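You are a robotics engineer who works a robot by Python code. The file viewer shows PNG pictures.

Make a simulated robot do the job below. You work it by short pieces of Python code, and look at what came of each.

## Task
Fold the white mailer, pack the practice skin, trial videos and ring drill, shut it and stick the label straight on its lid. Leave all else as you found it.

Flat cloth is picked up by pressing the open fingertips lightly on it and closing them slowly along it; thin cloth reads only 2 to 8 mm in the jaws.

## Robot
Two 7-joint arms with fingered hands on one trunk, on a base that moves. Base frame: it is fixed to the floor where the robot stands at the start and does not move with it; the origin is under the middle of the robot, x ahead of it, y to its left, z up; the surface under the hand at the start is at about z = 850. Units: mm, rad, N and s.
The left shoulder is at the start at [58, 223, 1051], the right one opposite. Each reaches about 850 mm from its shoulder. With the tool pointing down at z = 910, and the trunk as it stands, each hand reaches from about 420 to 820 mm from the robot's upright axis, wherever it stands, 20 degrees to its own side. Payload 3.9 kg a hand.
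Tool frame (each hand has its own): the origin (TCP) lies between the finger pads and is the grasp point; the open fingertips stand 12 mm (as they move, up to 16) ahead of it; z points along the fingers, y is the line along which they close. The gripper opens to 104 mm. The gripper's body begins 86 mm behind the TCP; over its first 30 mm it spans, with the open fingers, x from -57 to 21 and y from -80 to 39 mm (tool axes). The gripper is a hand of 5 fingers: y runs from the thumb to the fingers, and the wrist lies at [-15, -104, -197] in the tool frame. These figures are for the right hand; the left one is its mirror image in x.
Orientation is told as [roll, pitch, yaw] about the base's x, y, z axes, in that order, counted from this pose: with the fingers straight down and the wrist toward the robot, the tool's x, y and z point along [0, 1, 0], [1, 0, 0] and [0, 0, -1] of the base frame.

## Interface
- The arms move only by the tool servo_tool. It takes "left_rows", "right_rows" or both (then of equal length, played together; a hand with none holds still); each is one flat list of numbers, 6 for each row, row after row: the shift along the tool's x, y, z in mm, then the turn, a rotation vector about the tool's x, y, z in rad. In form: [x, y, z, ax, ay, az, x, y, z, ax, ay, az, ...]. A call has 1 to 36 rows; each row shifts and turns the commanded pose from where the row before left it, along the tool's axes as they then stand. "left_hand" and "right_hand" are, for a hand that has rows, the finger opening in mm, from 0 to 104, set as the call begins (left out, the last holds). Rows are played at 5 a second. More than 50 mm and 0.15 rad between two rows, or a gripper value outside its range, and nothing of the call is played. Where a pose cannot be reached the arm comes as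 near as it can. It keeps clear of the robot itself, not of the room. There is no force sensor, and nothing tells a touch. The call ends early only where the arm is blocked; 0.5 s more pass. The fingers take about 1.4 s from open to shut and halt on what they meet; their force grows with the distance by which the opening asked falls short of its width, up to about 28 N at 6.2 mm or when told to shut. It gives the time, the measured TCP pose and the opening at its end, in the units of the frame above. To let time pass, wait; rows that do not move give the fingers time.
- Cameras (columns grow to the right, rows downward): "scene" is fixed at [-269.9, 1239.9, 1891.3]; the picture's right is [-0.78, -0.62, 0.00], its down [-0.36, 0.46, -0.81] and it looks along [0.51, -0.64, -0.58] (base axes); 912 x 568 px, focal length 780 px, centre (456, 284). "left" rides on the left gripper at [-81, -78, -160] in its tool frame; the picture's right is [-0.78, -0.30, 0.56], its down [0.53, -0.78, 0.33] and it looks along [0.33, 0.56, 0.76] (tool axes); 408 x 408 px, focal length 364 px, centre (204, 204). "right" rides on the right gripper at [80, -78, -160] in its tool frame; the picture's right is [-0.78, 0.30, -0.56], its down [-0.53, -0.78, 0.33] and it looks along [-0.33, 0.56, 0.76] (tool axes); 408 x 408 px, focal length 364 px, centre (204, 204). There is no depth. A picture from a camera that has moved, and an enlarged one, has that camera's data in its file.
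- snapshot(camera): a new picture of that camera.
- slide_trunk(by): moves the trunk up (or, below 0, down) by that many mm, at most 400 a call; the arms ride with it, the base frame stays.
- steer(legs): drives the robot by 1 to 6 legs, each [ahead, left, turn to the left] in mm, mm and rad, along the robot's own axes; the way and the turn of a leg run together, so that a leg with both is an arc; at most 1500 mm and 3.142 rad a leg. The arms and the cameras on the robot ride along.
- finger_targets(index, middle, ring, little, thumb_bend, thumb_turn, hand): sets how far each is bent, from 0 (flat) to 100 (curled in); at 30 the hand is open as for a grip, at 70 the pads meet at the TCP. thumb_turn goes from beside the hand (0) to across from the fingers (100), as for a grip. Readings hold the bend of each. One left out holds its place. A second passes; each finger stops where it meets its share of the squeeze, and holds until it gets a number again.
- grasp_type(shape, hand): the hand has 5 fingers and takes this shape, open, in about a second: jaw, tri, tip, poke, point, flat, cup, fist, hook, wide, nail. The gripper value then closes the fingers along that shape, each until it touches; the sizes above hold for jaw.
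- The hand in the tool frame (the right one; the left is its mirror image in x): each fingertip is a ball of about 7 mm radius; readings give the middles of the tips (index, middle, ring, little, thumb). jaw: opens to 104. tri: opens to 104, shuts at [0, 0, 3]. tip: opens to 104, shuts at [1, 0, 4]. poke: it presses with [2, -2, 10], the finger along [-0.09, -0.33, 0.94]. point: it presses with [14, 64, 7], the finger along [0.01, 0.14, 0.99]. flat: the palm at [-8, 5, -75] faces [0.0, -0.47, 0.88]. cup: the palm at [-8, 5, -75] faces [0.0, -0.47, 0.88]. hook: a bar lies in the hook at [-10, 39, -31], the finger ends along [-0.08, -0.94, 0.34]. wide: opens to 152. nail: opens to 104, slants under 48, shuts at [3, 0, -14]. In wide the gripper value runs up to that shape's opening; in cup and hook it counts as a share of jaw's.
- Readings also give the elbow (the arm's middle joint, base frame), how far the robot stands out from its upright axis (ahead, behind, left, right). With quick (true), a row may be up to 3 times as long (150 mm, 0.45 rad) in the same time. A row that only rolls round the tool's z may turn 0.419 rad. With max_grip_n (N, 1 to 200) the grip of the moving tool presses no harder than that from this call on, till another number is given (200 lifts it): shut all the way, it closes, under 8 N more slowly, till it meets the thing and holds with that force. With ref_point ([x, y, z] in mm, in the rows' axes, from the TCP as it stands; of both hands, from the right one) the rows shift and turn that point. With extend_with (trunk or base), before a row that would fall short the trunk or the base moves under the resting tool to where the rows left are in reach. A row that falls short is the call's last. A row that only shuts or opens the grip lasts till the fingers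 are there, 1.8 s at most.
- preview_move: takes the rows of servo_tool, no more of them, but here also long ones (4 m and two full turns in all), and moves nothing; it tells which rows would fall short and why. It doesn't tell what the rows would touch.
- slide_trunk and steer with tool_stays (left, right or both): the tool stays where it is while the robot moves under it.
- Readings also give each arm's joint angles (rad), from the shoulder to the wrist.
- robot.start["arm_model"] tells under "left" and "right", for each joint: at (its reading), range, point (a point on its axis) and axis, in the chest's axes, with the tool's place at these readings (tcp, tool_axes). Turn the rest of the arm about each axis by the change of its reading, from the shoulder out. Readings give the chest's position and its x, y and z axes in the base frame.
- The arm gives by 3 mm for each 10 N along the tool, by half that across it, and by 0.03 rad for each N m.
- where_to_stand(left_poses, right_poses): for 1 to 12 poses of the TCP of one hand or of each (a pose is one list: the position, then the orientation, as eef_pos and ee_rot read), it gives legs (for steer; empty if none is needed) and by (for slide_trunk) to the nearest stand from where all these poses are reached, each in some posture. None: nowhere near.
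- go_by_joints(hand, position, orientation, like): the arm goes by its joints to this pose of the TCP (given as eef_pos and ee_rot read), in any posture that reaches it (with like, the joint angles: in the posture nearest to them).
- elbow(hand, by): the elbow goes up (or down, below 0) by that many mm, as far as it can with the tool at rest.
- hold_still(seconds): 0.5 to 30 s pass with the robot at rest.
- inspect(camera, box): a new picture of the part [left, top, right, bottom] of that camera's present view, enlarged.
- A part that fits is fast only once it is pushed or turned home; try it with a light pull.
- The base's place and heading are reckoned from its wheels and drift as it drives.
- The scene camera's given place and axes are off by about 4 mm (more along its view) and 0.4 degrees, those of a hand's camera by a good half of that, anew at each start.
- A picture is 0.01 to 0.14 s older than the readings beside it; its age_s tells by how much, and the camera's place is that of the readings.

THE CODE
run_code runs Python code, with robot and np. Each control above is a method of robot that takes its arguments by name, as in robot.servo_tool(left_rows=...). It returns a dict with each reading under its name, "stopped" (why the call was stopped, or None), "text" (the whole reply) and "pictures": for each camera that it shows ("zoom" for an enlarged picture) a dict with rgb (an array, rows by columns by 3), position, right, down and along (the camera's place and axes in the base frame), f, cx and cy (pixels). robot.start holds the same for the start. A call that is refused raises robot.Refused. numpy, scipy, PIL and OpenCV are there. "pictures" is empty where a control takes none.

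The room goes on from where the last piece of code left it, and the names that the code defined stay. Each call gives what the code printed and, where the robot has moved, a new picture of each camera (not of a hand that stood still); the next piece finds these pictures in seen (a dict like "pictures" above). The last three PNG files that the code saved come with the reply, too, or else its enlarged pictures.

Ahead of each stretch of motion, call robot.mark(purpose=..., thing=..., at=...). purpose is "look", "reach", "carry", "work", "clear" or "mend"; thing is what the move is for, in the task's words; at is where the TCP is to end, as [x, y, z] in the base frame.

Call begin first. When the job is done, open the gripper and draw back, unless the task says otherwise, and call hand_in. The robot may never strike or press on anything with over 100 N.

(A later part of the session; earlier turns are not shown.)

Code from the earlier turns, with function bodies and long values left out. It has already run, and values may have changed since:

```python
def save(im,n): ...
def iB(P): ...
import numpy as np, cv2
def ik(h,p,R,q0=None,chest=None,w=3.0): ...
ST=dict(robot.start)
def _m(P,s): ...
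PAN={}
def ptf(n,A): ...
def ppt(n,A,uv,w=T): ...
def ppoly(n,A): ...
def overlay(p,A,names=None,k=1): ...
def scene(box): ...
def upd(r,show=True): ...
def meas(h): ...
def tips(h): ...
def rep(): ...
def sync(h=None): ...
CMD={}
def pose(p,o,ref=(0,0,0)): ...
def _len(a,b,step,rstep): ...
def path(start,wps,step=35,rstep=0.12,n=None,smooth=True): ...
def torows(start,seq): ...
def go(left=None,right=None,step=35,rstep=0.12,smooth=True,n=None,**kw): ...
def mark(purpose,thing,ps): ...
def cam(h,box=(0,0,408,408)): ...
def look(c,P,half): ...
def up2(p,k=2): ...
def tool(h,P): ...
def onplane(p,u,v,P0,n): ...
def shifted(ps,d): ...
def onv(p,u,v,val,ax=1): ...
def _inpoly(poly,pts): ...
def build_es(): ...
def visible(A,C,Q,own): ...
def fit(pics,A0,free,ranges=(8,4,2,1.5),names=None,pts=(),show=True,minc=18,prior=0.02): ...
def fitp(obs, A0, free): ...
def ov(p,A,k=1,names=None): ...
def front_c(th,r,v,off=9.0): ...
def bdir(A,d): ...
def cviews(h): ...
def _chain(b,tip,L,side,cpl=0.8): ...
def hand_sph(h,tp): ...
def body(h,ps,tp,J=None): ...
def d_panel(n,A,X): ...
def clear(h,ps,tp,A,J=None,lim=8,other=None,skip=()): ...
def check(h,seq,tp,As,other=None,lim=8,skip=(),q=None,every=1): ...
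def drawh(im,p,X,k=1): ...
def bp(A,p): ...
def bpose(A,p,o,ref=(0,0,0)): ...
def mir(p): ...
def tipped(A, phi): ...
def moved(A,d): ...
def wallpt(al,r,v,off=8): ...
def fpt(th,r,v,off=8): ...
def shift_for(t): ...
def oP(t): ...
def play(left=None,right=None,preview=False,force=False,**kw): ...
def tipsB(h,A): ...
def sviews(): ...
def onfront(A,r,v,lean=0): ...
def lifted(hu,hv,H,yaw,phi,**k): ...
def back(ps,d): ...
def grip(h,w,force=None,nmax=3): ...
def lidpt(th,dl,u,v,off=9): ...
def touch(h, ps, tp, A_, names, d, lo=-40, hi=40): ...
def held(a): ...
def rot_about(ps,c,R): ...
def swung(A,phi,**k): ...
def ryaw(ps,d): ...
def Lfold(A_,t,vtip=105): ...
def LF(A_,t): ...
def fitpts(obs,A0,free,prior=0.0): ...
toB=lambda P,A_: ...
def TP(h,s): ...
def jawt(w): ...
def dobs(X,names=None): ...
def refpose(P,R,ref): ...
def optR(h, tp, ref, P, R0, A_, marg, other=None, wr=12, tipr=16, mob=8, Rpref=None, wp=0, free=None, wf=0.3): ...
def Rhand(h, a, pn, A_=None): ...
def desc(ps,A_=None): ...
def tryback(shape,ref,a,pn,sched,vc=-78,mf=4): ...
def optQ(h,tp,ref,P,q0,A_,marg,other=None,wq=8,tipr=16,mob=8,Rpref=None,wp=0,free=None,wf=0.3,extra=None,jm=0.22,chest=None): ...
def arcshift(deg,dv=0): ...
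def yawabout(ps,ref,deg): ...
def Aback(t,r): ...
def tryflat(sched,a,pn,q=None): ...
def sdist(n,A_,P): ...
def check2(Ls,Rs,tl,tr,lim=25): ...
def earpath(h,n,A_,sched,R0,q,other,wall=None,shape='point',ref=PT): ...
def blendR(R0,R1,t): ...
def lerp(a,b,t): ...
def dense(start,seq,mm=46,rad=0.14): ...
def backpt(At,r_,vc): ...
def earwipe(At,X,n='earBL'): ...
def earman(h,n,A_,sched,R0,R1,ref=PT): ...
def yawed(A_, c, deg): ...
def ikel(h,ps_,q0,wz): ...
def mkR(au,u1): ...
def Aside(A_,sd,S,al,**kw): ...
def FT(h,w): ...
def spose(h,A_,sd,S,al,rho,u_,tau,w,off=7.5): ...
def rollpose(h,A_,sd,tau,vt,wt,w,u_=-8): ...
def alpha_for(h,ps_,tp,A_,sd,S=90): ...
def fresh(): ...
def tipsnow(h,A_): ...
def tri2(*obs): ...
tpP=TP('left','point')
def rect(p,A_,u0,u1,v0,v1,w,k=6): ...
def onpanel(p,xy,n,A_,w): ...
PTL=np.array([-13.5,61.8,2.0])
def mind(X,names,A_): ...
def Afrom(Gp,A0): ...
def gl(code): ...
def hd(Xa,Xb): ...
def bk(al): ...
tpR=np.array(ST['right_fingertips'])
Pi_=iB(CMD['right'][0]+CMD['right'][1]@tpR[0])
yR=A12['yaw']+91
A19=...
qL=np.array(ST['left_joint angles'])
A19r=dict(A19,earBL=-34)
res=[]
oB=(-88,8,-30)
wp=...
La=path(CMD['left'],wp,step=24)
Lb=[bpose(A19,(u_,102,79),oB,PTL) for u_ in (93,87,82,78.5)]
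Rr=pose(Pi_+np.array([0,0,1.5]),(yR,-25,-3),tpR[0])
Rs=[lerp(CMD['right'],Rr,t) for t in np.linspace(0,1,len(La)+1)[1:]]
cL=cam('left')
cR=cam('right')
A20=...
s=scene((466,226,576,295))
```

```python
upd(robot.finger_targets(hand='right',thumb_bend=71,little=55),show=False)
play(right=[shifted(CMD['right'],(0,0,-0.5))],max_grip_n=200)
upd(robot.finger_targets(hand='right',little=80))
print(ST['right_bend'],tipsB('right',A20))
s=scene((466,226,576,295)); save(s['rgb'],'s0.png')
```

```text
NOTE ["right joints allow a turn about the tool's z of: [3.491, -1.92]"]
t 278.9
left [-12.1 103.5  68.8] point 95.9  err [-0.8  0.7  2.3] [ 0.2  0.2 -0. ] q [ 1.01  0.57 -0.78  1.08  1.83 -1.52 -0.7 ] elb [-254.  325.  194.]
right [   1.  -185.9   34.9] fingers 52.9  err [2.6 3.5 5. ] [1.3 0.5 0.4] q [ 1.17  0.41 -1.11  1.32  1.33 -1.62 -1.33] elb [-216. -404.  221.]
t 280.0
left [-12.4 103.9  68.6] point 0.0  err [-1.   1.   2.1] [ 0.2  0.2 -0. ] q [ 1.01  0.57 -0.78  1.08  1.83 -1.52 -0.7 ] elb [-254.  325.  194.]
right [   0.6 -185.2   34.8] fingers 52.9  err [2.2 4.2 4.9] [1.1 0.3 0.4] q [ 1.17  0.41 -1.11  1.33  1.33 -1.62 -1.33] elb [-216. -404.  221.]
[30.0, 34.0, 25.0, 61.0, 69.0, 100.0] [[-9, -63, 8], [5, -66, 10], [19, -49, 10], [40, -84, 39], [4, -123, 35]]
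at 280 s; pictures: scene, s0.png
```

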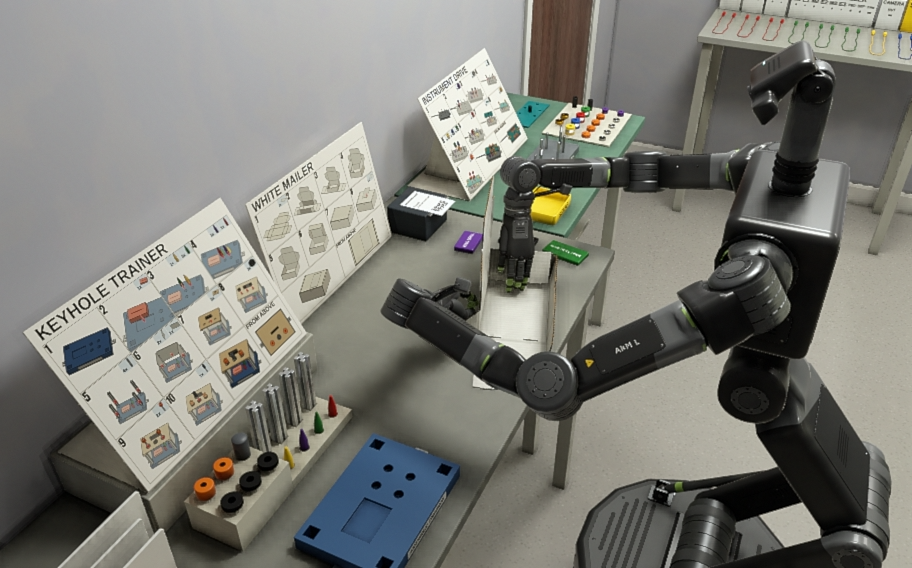

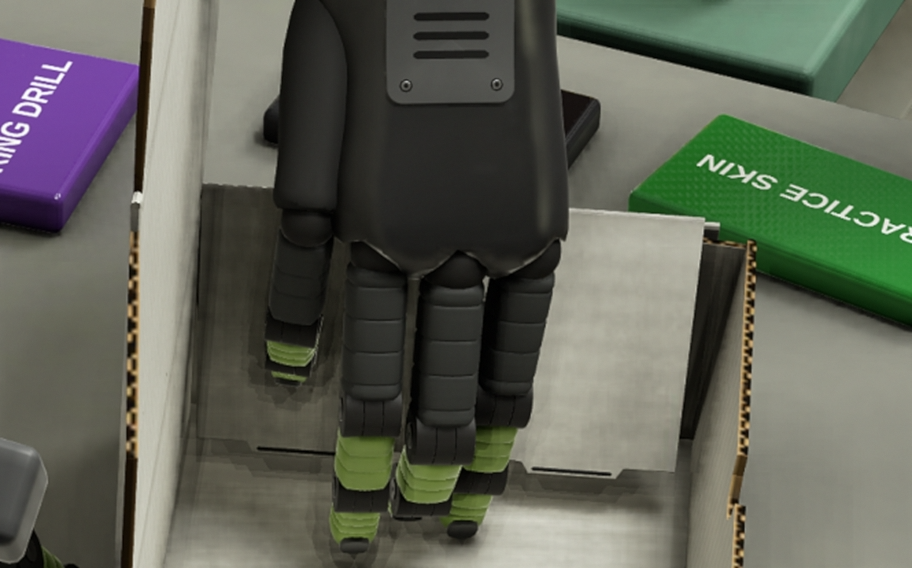

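```python
upd(robot.finger_targets(hand='right',middle=80))
print(ST['right_bend'],tipsB('right',A20))
s=scene((466,226,576,295)); save(s['rgb'],'s0.png')
c2=cam('right',(80,100,200,220)); save(cv2.resize(c2['rgb'],None,fx=2,fy=2,interpolation=cv2.INTER_CUBIC),'r0.png')
```

```text
t 281.1
left [-12.1 103.5  68.6] point 0.0  err [-0.8  0.7  2.1] [ 0.2  0.2 -0. ] q [ 1.01  0.57 -0.78  1.08  1.83 -1.52 -0.7 ] elb [-254.  325.  194.]
right [   1.  -187.7   34.5] fingers 52.0  err [2.6 1.8 4.6] [1.4 0.6 0.4] q [ 1.17  0.41 -1.1   1.32  1.33 -1.62 -1.33] elb [-216. -400.  219.]
[30.0, 40.0, 25.0, 61.0, 71.0, 100.0] [[-10, -65, 8], [6, -76, 13], [18, -51, 10], [39, -86, 39], [4, -125, 35]]
at 281 s; pictures: scene, s0.png, r0.png
```

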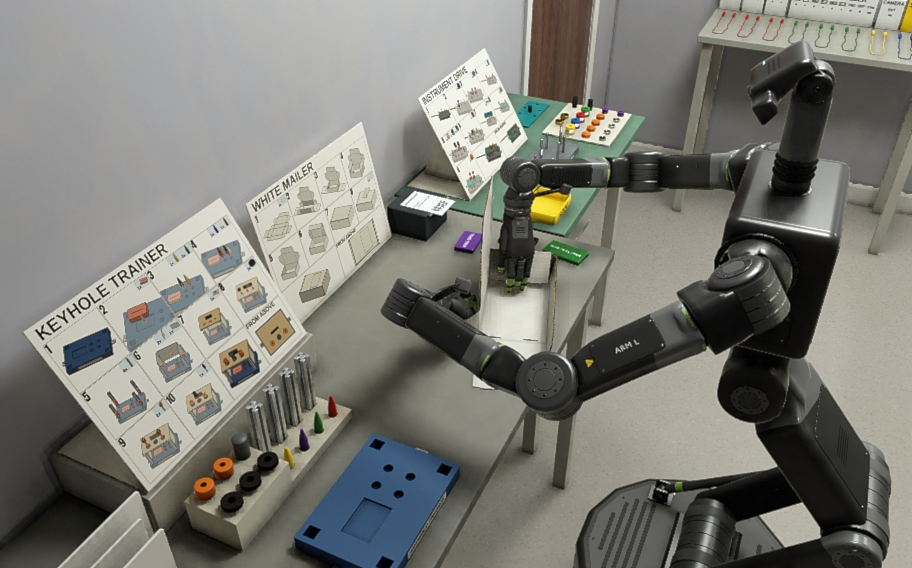

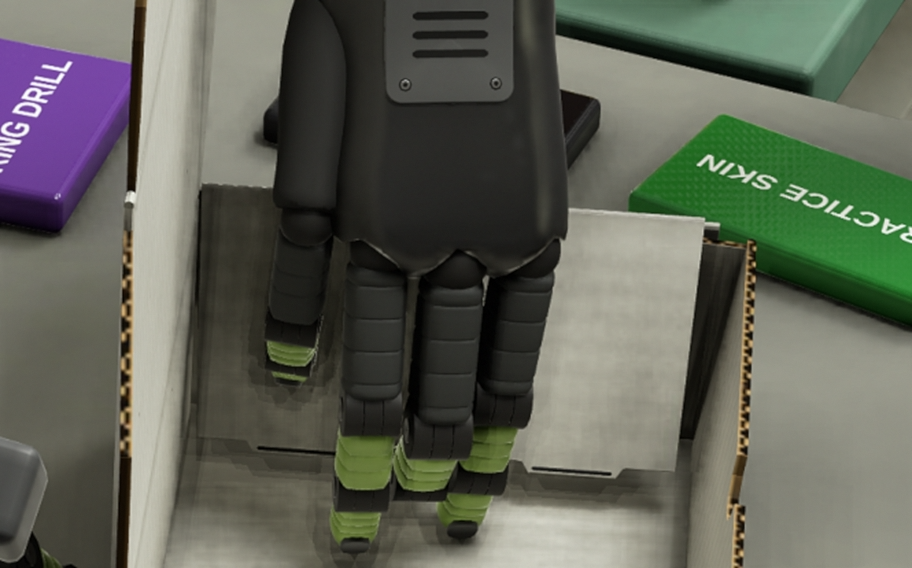

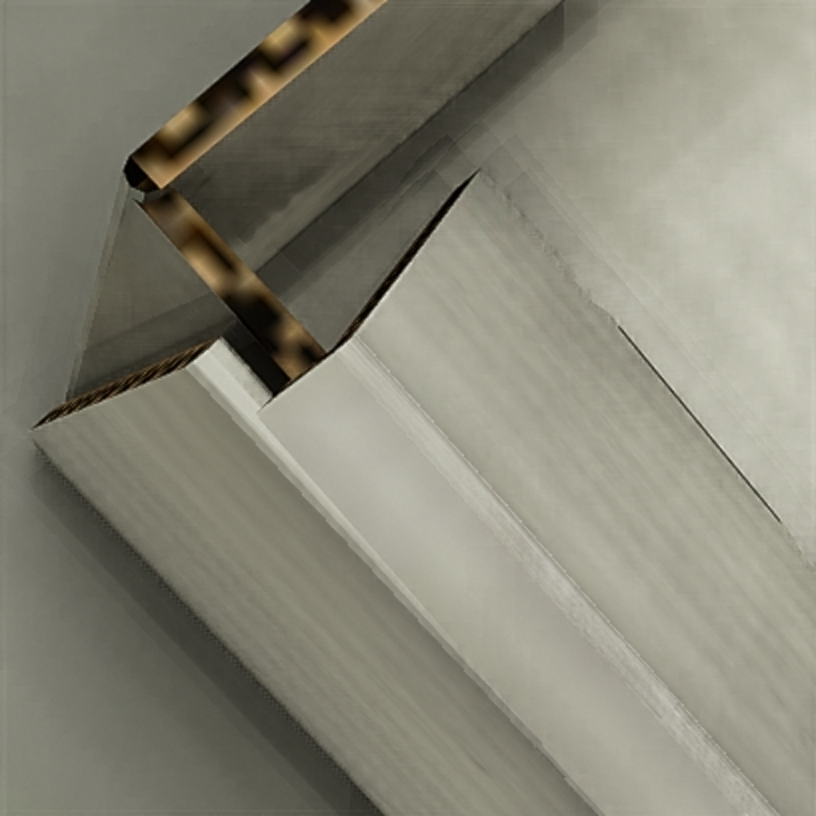

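```python
mark('mend','right side wall of the mailer',CMD['right'])
upd(robot.finger_targets(hand='right',middle=32,little=42),show=False)
play(right=[shifted(CMD['right'],(0,0,-3))],max_grip_n=17)
upd(robot.finger_targets(hand='right',thumb_bend=86))
print(ST['right_bend'],tipsB('right',A20))
cL=cam('left'); cR=cam('right')
A21=fit(sviews()+[cR,cL],dict(A20,back=90.5),['du','dv','yaw','front','back','lid','earBL'],ranges=(10,6,4,2,1.5))
print(tipsB('right',A21),tipsB('left',A21))
c2=cam('right',(80,100,200,220)); save(cv2.resize(c2['rgb'],None,fx=2,fy=2,interpolation=cv2.INTER_CUBIC),'r0.png')
c2=cam('right',(275,315,355,395)); save(cv2.resize(c2['rgb'],None,fx=2,fy=2,interpolation=cv2.INTER_CUBIC),'r1.png')
```

```text
NOTE ["right joints allow a turn about the tool's z of: [3.491, -1.92]"]
t 283.5
left [-12.4 103.2  68.4] point 0.0  err [-1.   0.4  1.9] [ 0.2  0.1 -0. ] q [ 1.01  0.57 -0.78  1.07  1.83 -1.52 -0.7 ] elb [-256.  324.  194.]
right [   2.2 -188.5   35.3] fingers 51.7  err [3.7 0.9 8.4] [1.3 0.3 0.3] q [ 1.17  0.41 -1.1   1.32  1.33 -1.62 -1.33] elb [-214. -402.  220.]
t 284.4
left [-12.5 102.9  68.8] point 0.0  err [-1.1  0.   2.3] [ 0.2  0.1 -0. ] q [ 1.01  0.57 -0.78  1.08  1.83 -1.52 -0.7 ] elb [-254.  325.  193.]
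right [   1.8 -187.7   34.2] fingers 47.6  err [3.4 1.8 7.3] [1.6 0.1 0.3] q [ 1.17  0.41 -1.1   1.32  1.33 -1.61 -1.33] elb [-217. -403.  221.]
[30.0, 34.0, 25.0, 44.0, 77.0, 100.0] [[-9, -64, 10], [6, -69, 9], [20, -51, 10], [35, -65, 31], [3, -122, 33]]
{'du': -42.6, 'dv': -76.2, 'yaw': 18.9, 'front': 83.0, 'back': 86.2, 'lid': 3.7, 'earBL': -32.8} n 445 inl 362 med 0.33
[[-7, -65, 10], [8, -70, 9], [21, -53, 10], [37, -67, 31], [4, -123, 33]] [[80, 98, 83], [123, 176, 112], [138, 178, 109], [151, 180, 107], [87, 132, 103]]
at 284 s; pictures: scene, right, r0.png, r1.png
```

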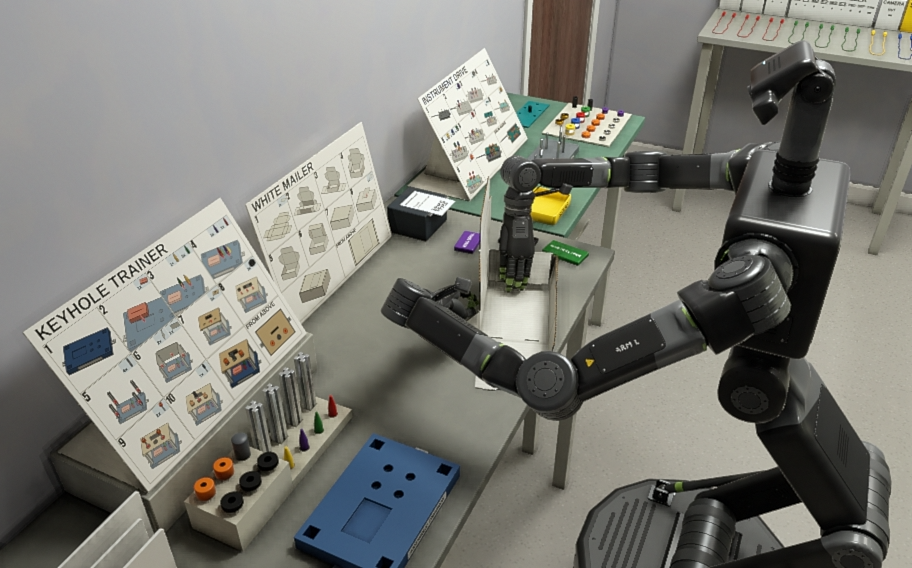

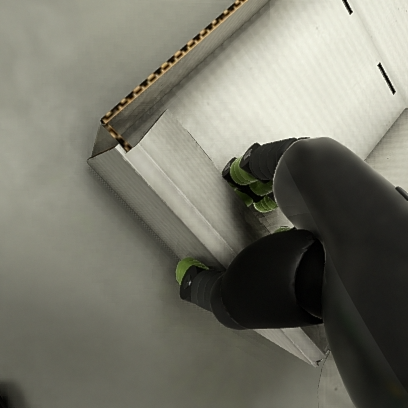

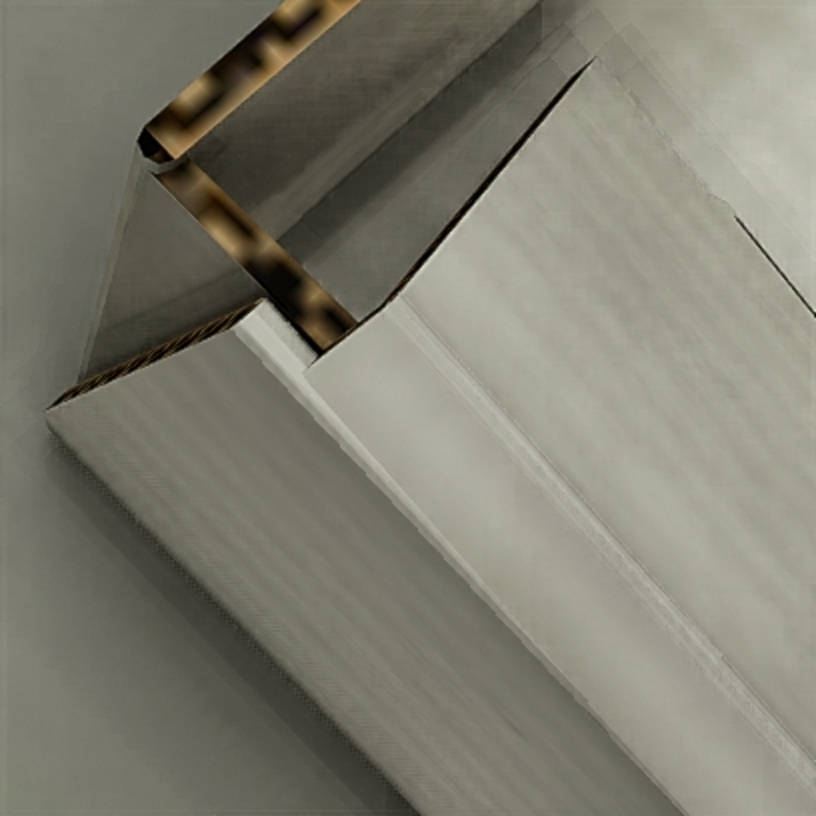

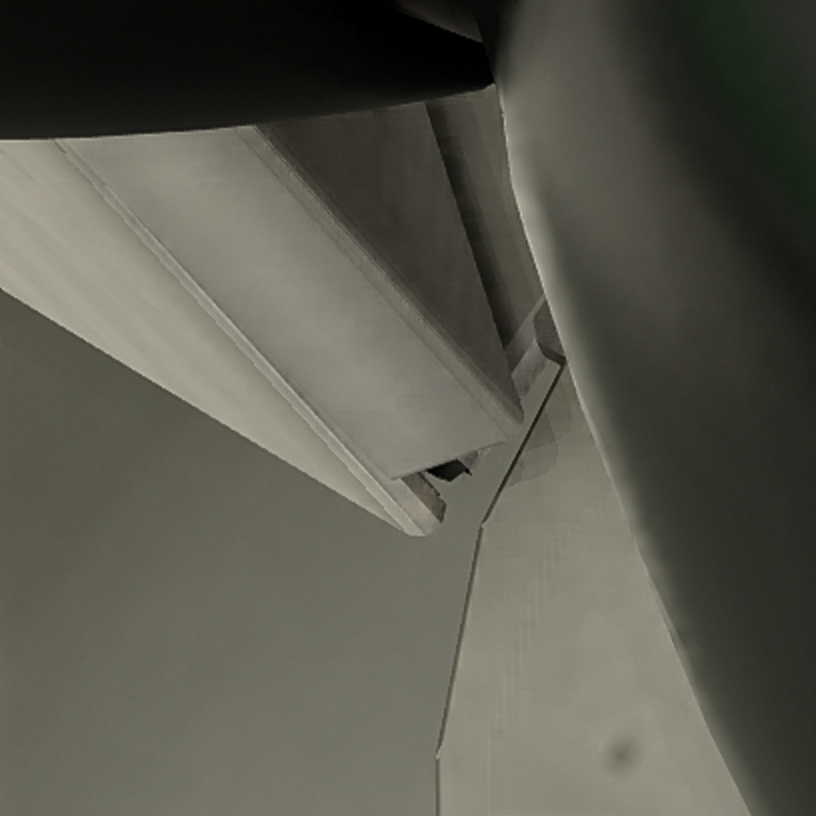

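```python
s_a=scene((456,166,536,346))
play(left=[shifted(CMD['left'],bdir(A21,(4,1,0))),shifted(CMD['left'],bdir(A21,(9,3,1)))])
s_b=scene((456,166,536,346))
save(np.hstack([s_a['rgb'][:,250:680],s_b['rgb'][:,250:680]]),'s0.png')
cL=cam('left'); cR=cam('right')
A22=fit(sviews()+[cR,cL],dict(A21,back=88,lid=1),['du','dv','yaw','front','back','lid'],ranges=(10,6,4,2,1.5))
print(tipsB('right',A22),tipsB('left',A22))
```

```text
NOTE ["left joints allow a turn about the tool's z of: [0.524, -3.142]"]
t 285.1
left [ -3.6 107.9  68.6] point 95.8  err [ 0.2 -0.7  1.1] [ 0.3  0.2 -0.1] q [ 1.03  0.55 -0.78  1.02  1.82 -1.55 -0.73] elb [-250.  319.  197.]
right [   1.8 -187.7   34.1] fingers 47.6  err [3.4 1.8 7.2] [1.7 0.2 0.5] q [ 1.17  0.41 -1.1   1.32  1.33 -1.61 -1.33] elb [-216. -402.  220.]
{'du': -41.5, 'dv': -76.3, 'yaw': 19.0, 'front': 82.3, 'back': 92.1, 'lid': 0.7} n 430 inl 333 med 0.44
[[-8, -65, 10], [6, -70, 9], [20, -52, 10], [36, -67, 31], [3, -122, 33]] [[89, 100, 82], [133, 177, 112], [148, 180, 109], [160, 182, 107], [96, 134, 103]]
at 285 s; pictures: scene, left, s0.png
```

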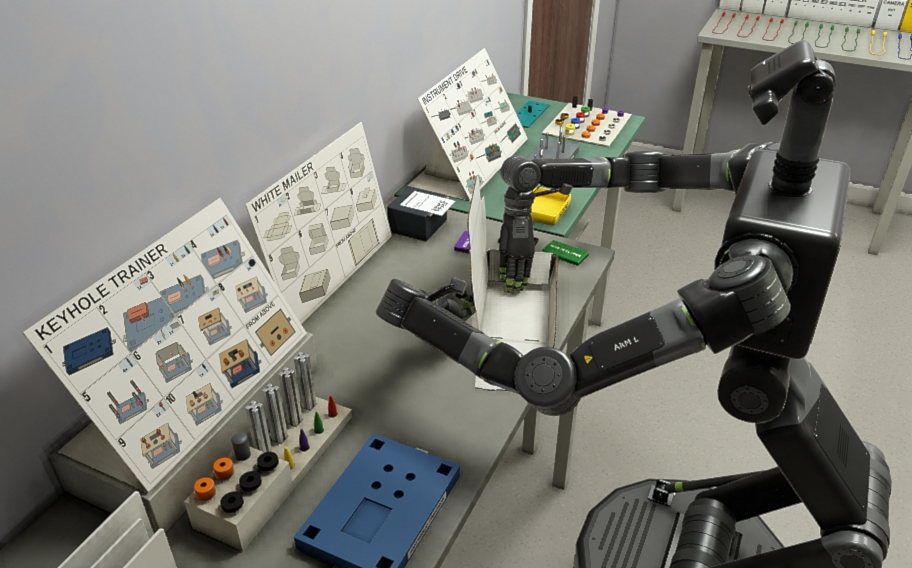

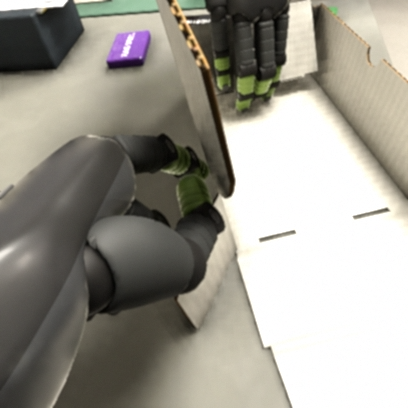

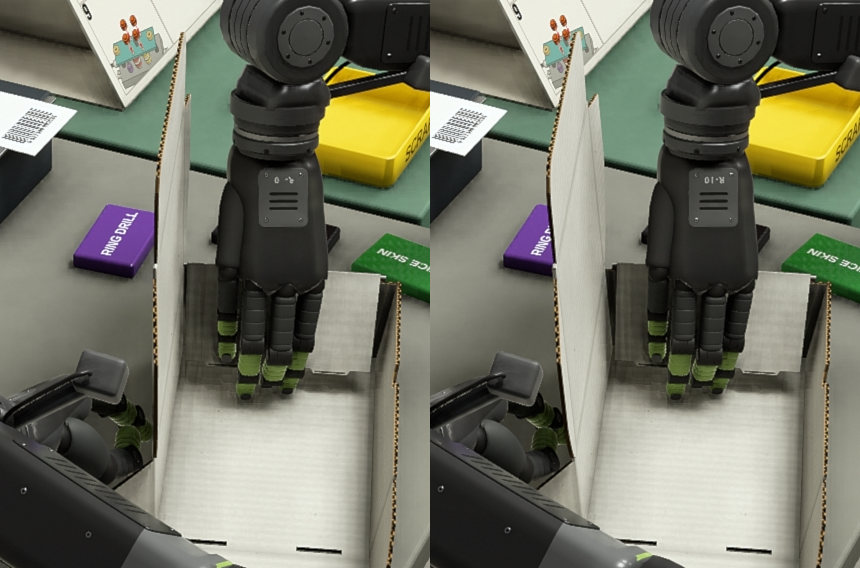

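```python
A22=dict(A21,back=84,lid=0.5,front=82,ridgeR=40,innerR=103,sideR=90)
R0=CMD['right']; print(toB(iB(R0[0]),A22))
Wf=bpose(A22,(-52,-113,44),(116,0,0))
mark('mend','front right corner of the mailer',Wf)
upd(robot.finger_targets(hand='right',thumb_bend=52),show=False)
W1=shifted(R0,(0,0,11)); W2=shifted(R0,bdir(A22,(0,11,22)))
W3=bpose(A22,(-5,-109,57),(104,-13,-2)); W4=bpose(A22,(-14,-112,63),(108,0,0))
seq=[W1,W2]+path(W2,[W3,W4],n=4)
tpR=np.array(ST['right_fingertips'])
for x in seq: print([np.round(toB(iB(x[0]+x[1]@t),A22)).astype(int).tolist() for t in tpR])
play(right=dense(R0,seq),max_grip_n=200)
upd(robot.finger_targets(hand='right',index=3,middle=50,ring=50,little=50,thumb_bend=58))
cL=cam('left'); cR=cam('right')
A23=fit(sviews()+[cR,cL],dict(A22,back=82),['du','dv','yaw','front','back','lid'],ranges=(14,10,6,4,2,1.5))
print(ST['right_bend'],ST['right_fingertips'],tipsB('right',A23),tipsB('left',A23))
s=scene((436,166,636,391)); save(ov(s,A23),'s0.png'); save(np.hstack([ov(cL,A23,2),ov(cR,A23,2)]),'o.png')
```

```text
[   2.09494514 -120.50583514   26.86216587]
[[-11, -66, 13], [4, -72, 12], [18, -54, 12], [33, -68, 33], [12, -156, 52]]
[[-11, -55, 24], [4, -61, 23], [18, -43, 23], [33, -57, 44], [12, -145, 63]]
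[[-16, -53, 35], [-1, -58, 33], [12, -40, 34], [29, -56, 53], [9, -145, 63]]
[[-22, -52, 45], [-7, -56, 42], [6, -38, 45], [24, -55, 61], [6, -146, 63]]
[[-28, -52, 55], [-13, -56, 51], [-1, -38, 54], [18, -56, 68], [4, -147, 62]]
[[-35, -55, 64], [-20, -57, 59], [-8, -39, 64], [12, -58, 75], [1, -148, 60]]
NOTE ["right joints allow a turn about the tool's z of: [4.189, -1.571]"]
t 288.1
left [ -3.6 108.7  68.3] point 0.1  err [0.2 0.1 0.8] [ 0.3  0.2 -0.3] q [ 1.03  0.56 -0.78  1.02  1.82 -1.55 -0.73] elb [-250.  319.  200.]
right [ -18.3 -186.    63.4] fingers 85.7  err [1.3 0.7 0.4] [ 0.3 -0.   0.3] q [ 1.16  0.39 -0.94  1.1   1.66 -1.78 -1.57] elb [-213. -398.  219.]
t 289.3
left [ -3.7 108.8  68.2] point 0.1  err [0.1 0.2 0.7] [ 0.3  0.2 -0.3] q [ 1.03  0.56 -0.78  1.02  1.82 -1.55 -0.73] elb [-250.  319.  200.]
right [ -18.1 -186.2   63.3] fingers 96.3  err [1.4 0.4 0.3] [ 0.2 -0.3  0.1] q [ 1.16  0.39 -0.94  1.1   1.66 -1.78 -1.57] elb [-213. -398.  219.]
{'du': -60.0, 'dv': -79.1, 'yaw': 18.9, 'front': 91.3, 'back': 69.2, 'lid': 14.4} n 198 inl 125 med 0.63
[8.0, 56.0, 49.0, 37.0, 58.0, 97.0] [[4.8, 89.0, -18.9], [-11.4, 26.7, 0.5], [-28.3, 34.9, 1.3], [-47.5, 49.6, -15.2], [6.6, -19.5, 2.6]] [[-27, -32, 82], [8, -86, 63], [21, -73, 62], [35, -53, 79], [5, -136, 61]] [[108, 97, 82], [151, 175, 112], [166, 178, 109], [178, 179, 106], [114, 132, 102]]
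at 289 s; pictures: scene, right, left, s0.png, o.png
```

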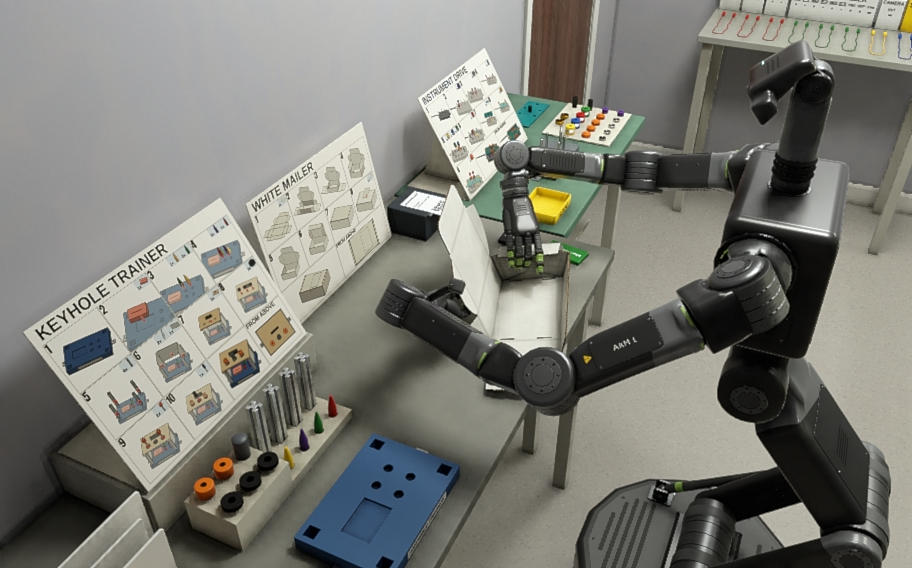

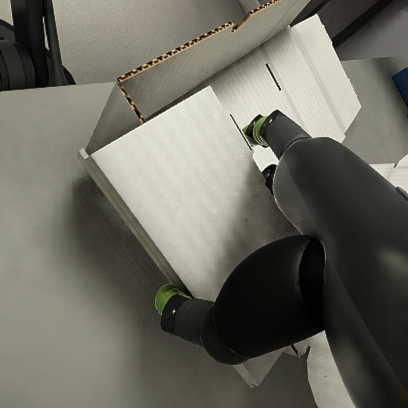

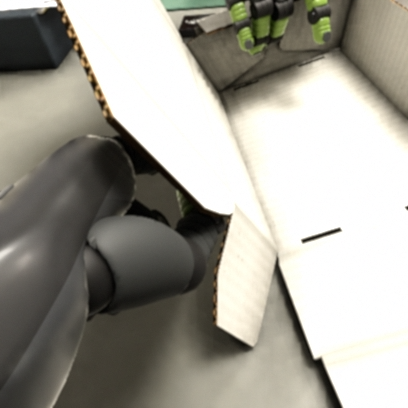

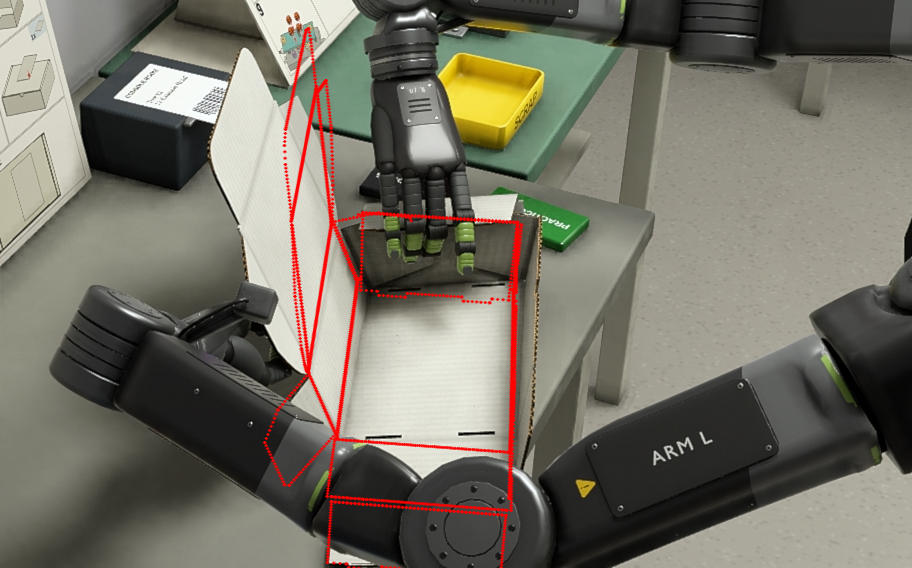

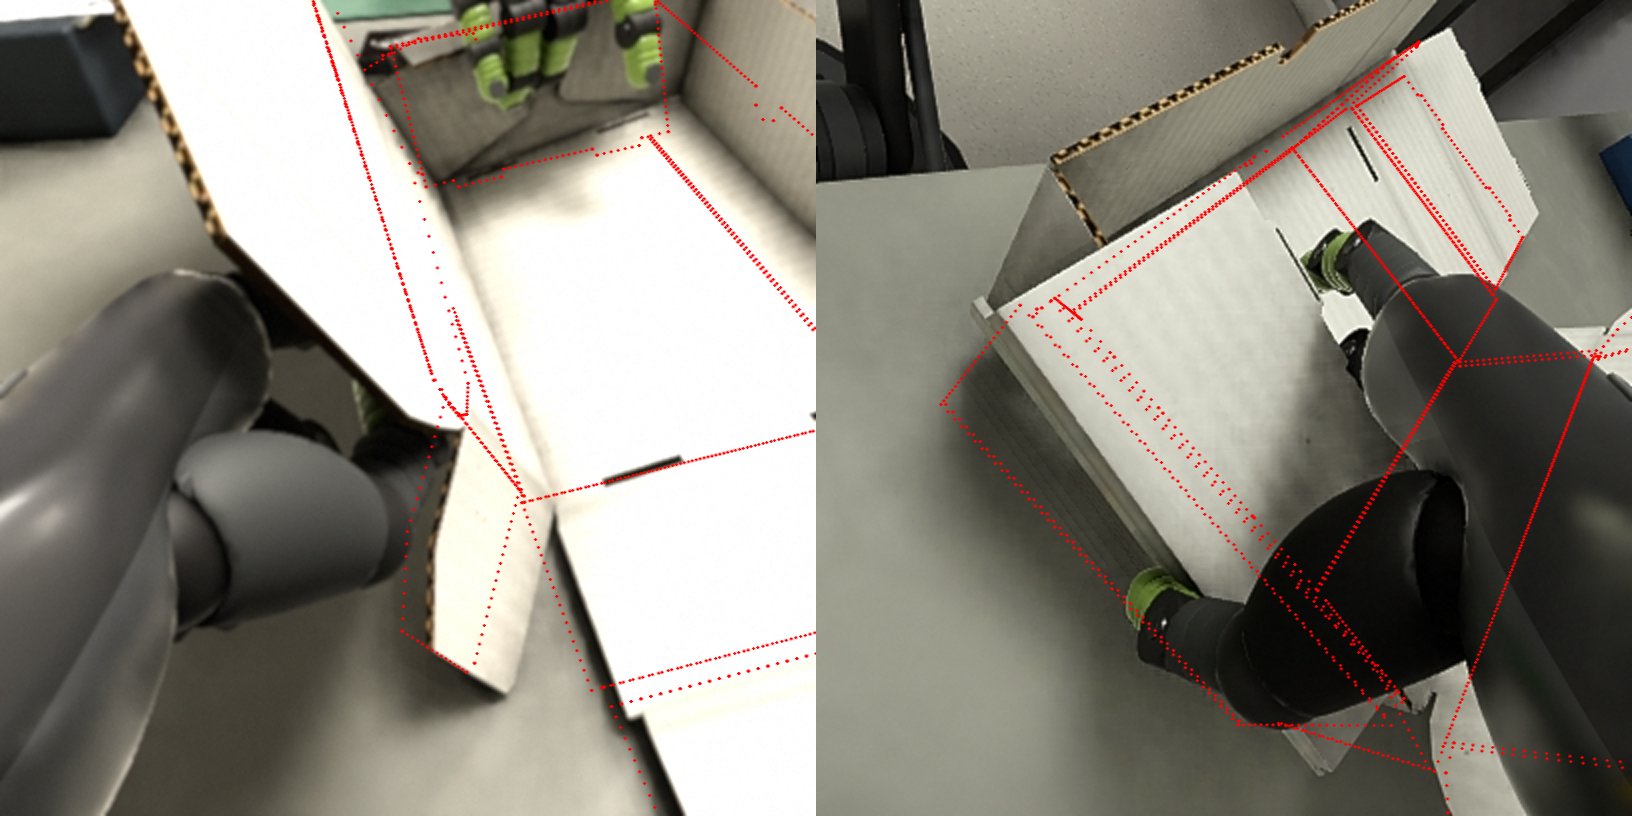

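```python
sv_=sviews()
s=scene((456,206,596,293)); save(s['rgb'],'s1.png')
A0_=dict(A22,du=-64,dv=-84,yaw=22,front=68,back=64,lid=0,earBL=-30,sideR=75,ridgeR=45,innerR=55,earFR=75,earBR=75,roll=1,pitch=0,dw=3)
A23=fit(sv_+[cR,cL],A0_,['du','dv','yaw','front','back','lid','earBL','roll','pitch','dw'],ranges=(24,16,10,6,4,2,1.5),names=['bottom','front','back','lid','tuck','flapL','earBL','earFL','sideL','innerL'] if 'bottom' in PAN else None)
print(PAN.keys())
s=scene((436,166,636,391)); save(ov(s,A23),'s0.png'); save(np.hstack([ov(cL,A23,2),ov(cR,A23,2)]),'o.png')
```

```text
{'du': -73.3, 'dv': -69.0, 'yaw': 17.9, 'front': 76.1, 'back': 73.4, 'lid': 1.7, 'earBL': -26.6, 'roll': 1.9, 'pitch': 9.2, 'dw': 15.4} n 577 inl 423 med 0.36
dict_keys(['bottom', 'front', 'back', 'lid', 'tuck', 'earBL', 'earFL', 'flapL', 'sideL', 'ridgeL', 'innerL', 'earBR', 'earFR', 'flapR', 'sideR', 'ridgeR', 'innerR'])
at 289 s; pictures: s1.png, s0.png, o.png
```

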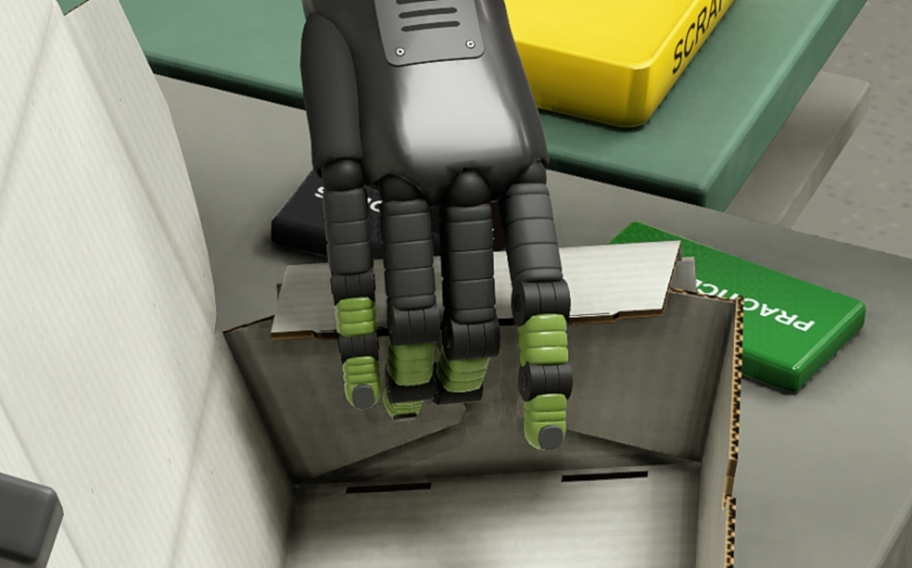

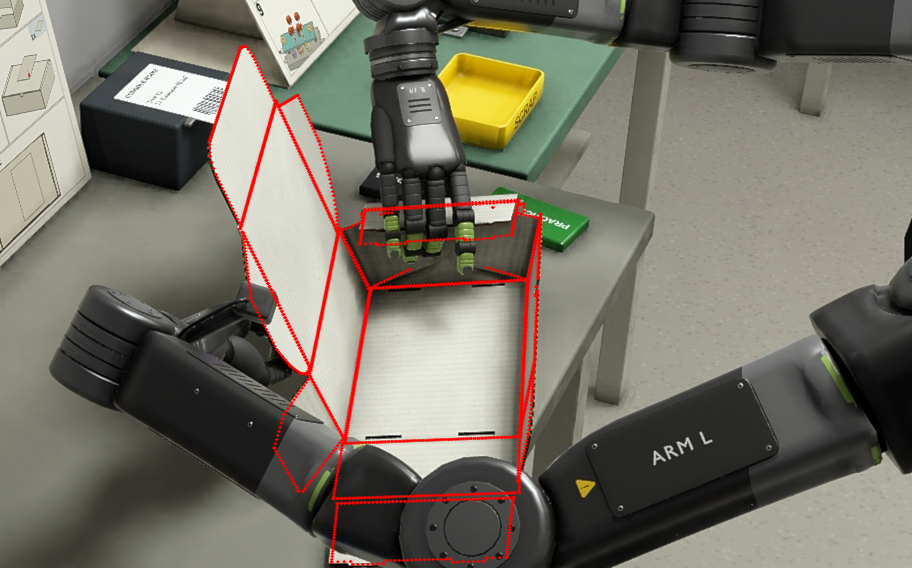

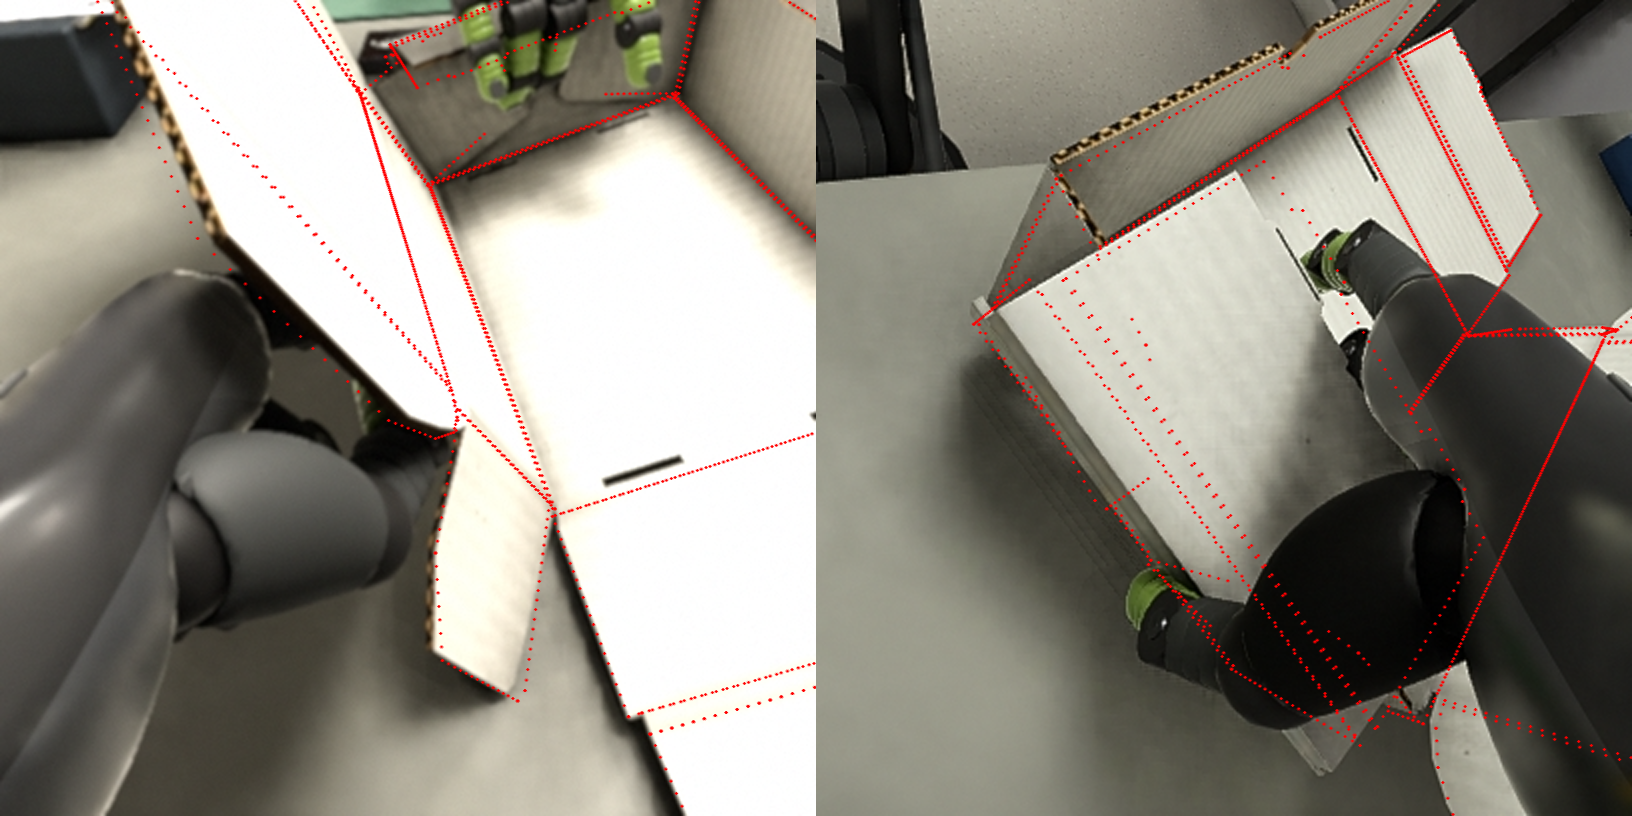

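```python
nm=['bottom','front','back','lid','tuck','flapL','earBL','earFL','sideL','innerL']
A24=fit([cR,cL]+sv_,A23,['du','dv','yaw','front','back','lid','earBL','flapL','roll','pitch','dw'],ranges=(10,6,4,2,1.5),names=nm)
best=[]
for S_ in (65,75):
  for r_ in (35,55):
    A_=fit([cR,cL]+sv_,dict(A24,sideR=S_,ridgeR=r_,innerR=178-S_-r_),['sideR','ridgeR','innerR'],ranges=(10,6,4,2,1.5),names=['sideR','ridgeR','innerR'])
    best.append(A_)
A24=best[0]
print(tipsB('right',A24),tipsB('left',A24))
s=scene((436,166,636,391)); save(ov(s,A24),'s0.png'); save(np.hstack([ov(cL,A24,2),ov(cR,A24,2)]),'o.png')
```

```text
{'du': -73.5, 'dv': -69.0, 'yaw': 17.9, 'front': 76.2, 'back': 73.1, 'lid': 2.2, 'earBL': -26.2, 'flapL': 6.2, 'roll': 1.9, 'pitch': 9.2, 'dw': 15.4} n 574 inl 425 med 0.35
{'sideR': 64.2, 'ridgeR': 24.0, 'innerR': 79.7} n 79 inl 47 med 0.94
{'sideR': 77.3, 'ridgeR': -30.7, 'innerR': 133.6} n 30 inl 12 med 1.21
{'sideR': 87.0, 'ridgeR': -10.7, 'innerR': 103.9} n 39 inl 14 med 1.17
{'sideR': 87.0, 'ridgeR': -10.4, 'innerR': 103.7} n 39 inl 14 med 1.18
[[-17, -46, 82], [19, -100, 63], [32, -86, 62], [45, -66, 79], [17, -149, 61]] [[116, 86, 82], [158, 164, 112], [172, 167, 109], [185, 169, 106], [121, 120, 102]]
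at 289 s; pictures: s0.png, o.png
```

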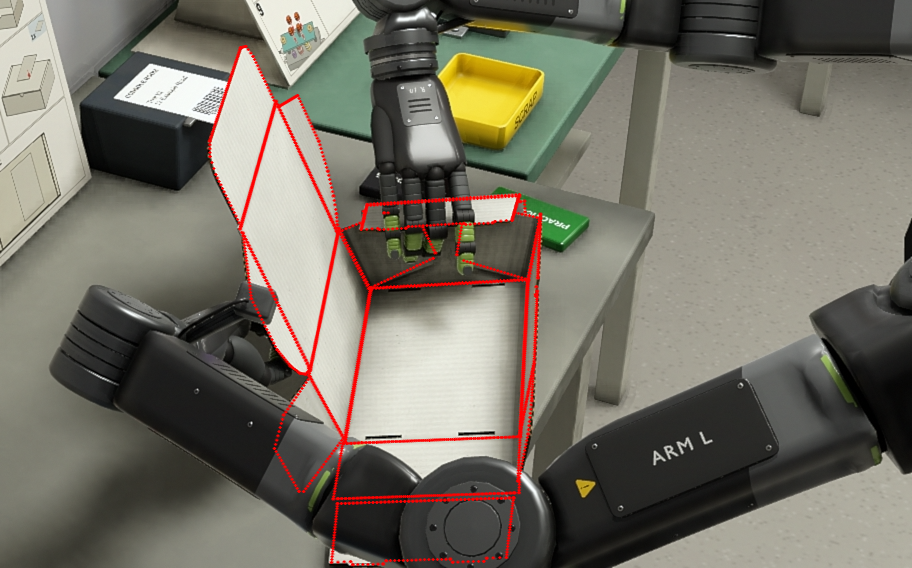

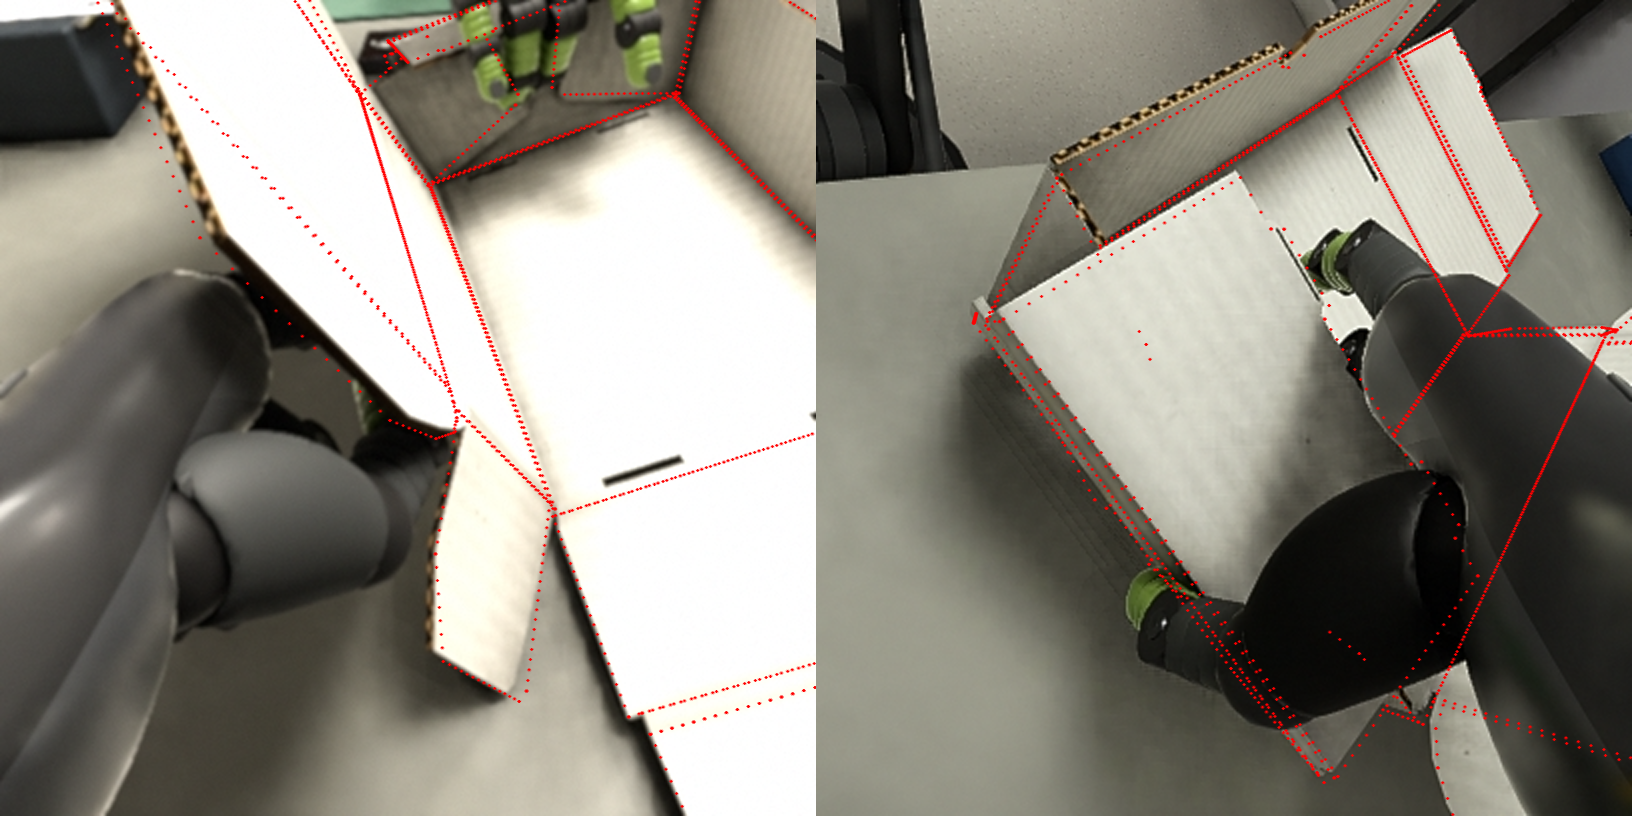

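```python
Rd=shifted(CMD['right'],(0,0,-11))
mark('mend','white mailer',Rd)
play(right=[lerp(CMD['right'],Rd,.5),Rd])
upd(robot.finger_targets(hand='right',middle=26,ring=24,little=22,thumb_bend=46))
cL=cam('left'); cR=cam('right'); sv_=sviews()
A25=fit([cR,cL]+sv_,dict(A24,pitch=0,roll=0,dw=1,du=-70,back=74,front=74),['du','dv','yaw','front','back','lid','earBL','roll','pitch','dw'],ranges=(20,14,10,6,4,2,1.5),names=nm)
s=scene((436,166,636,391)); save(ov(s,A25),'s0.png'); save(np.hstack([ov(cL,A25,2),ov(cR,A25,2)]),'o.png')
print(ST['right_bend'],tipsB('right',A25),tipsB('left',A25))
```

```text
NOTE ["right joints allow a turn about the tool's z of: [4.189, -1.571]"]
t 290.2
left [ -3.7 108.9  68.1] point 0.1  err [0.1 0.3 0.6] [ 0.2  0.1 -0.1] q [ 1.03  0.56 -0.78  1.02  1.82 -1.55 -0.73] elb [-250.  319.  200.]
right [ -16.4 -187.5   51.6] fingers 106.8  err [ 3.2 -0.9 -0.4] [ 0.3 -0.2  0.3] q [ 1.15  0.39 -0.95  1.08  1.65 -1.77 -1.59] elb [-214. -395.  216.]
t 291.6
left [ -3.7 108.8  68.1] point 0.1  err [0.1 0.2 0.6] [ 0.2  0.2 -0.3] q [ 1.03  0.56 -0.78  1.02  1.82 -1.55 -0.73] elb [-250.  319.  200.]
right [ -16.3 -187.4   51.6] fingers 120.2  err [ 3.2 -0.8 -0.4] [ 0.3 -0.2  0.2] q [ 1.15  0.39 -0.95  1.08  1.65 -1.77 -1.59] elb [-214. -395.  216.]
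{'du': -79.9, 'dv': -61.3, 'yaw': 24.5, 'front': 69.2, 'back': 57.2, 'lid': 13.1, 'earBL': -26.5, 'roll': 2.3, 'pitch': 0.0, 'dw': 5.0} n 425 inl 343 med 0.35
[3.0, 26.0, 24.0, 24.0, 36.0, 99.0] [[-25, -52, 73], [1, -74, 49], [18, -69, 54], [37, -71, 75], [13, -181, 48]] [[128, 62, 82], [178, 135, 111], [193, 136, 109], [206, 137, 106], [138, 96, 104]]
at 292 s; pictures: scene, right, s0.png, o.png
```

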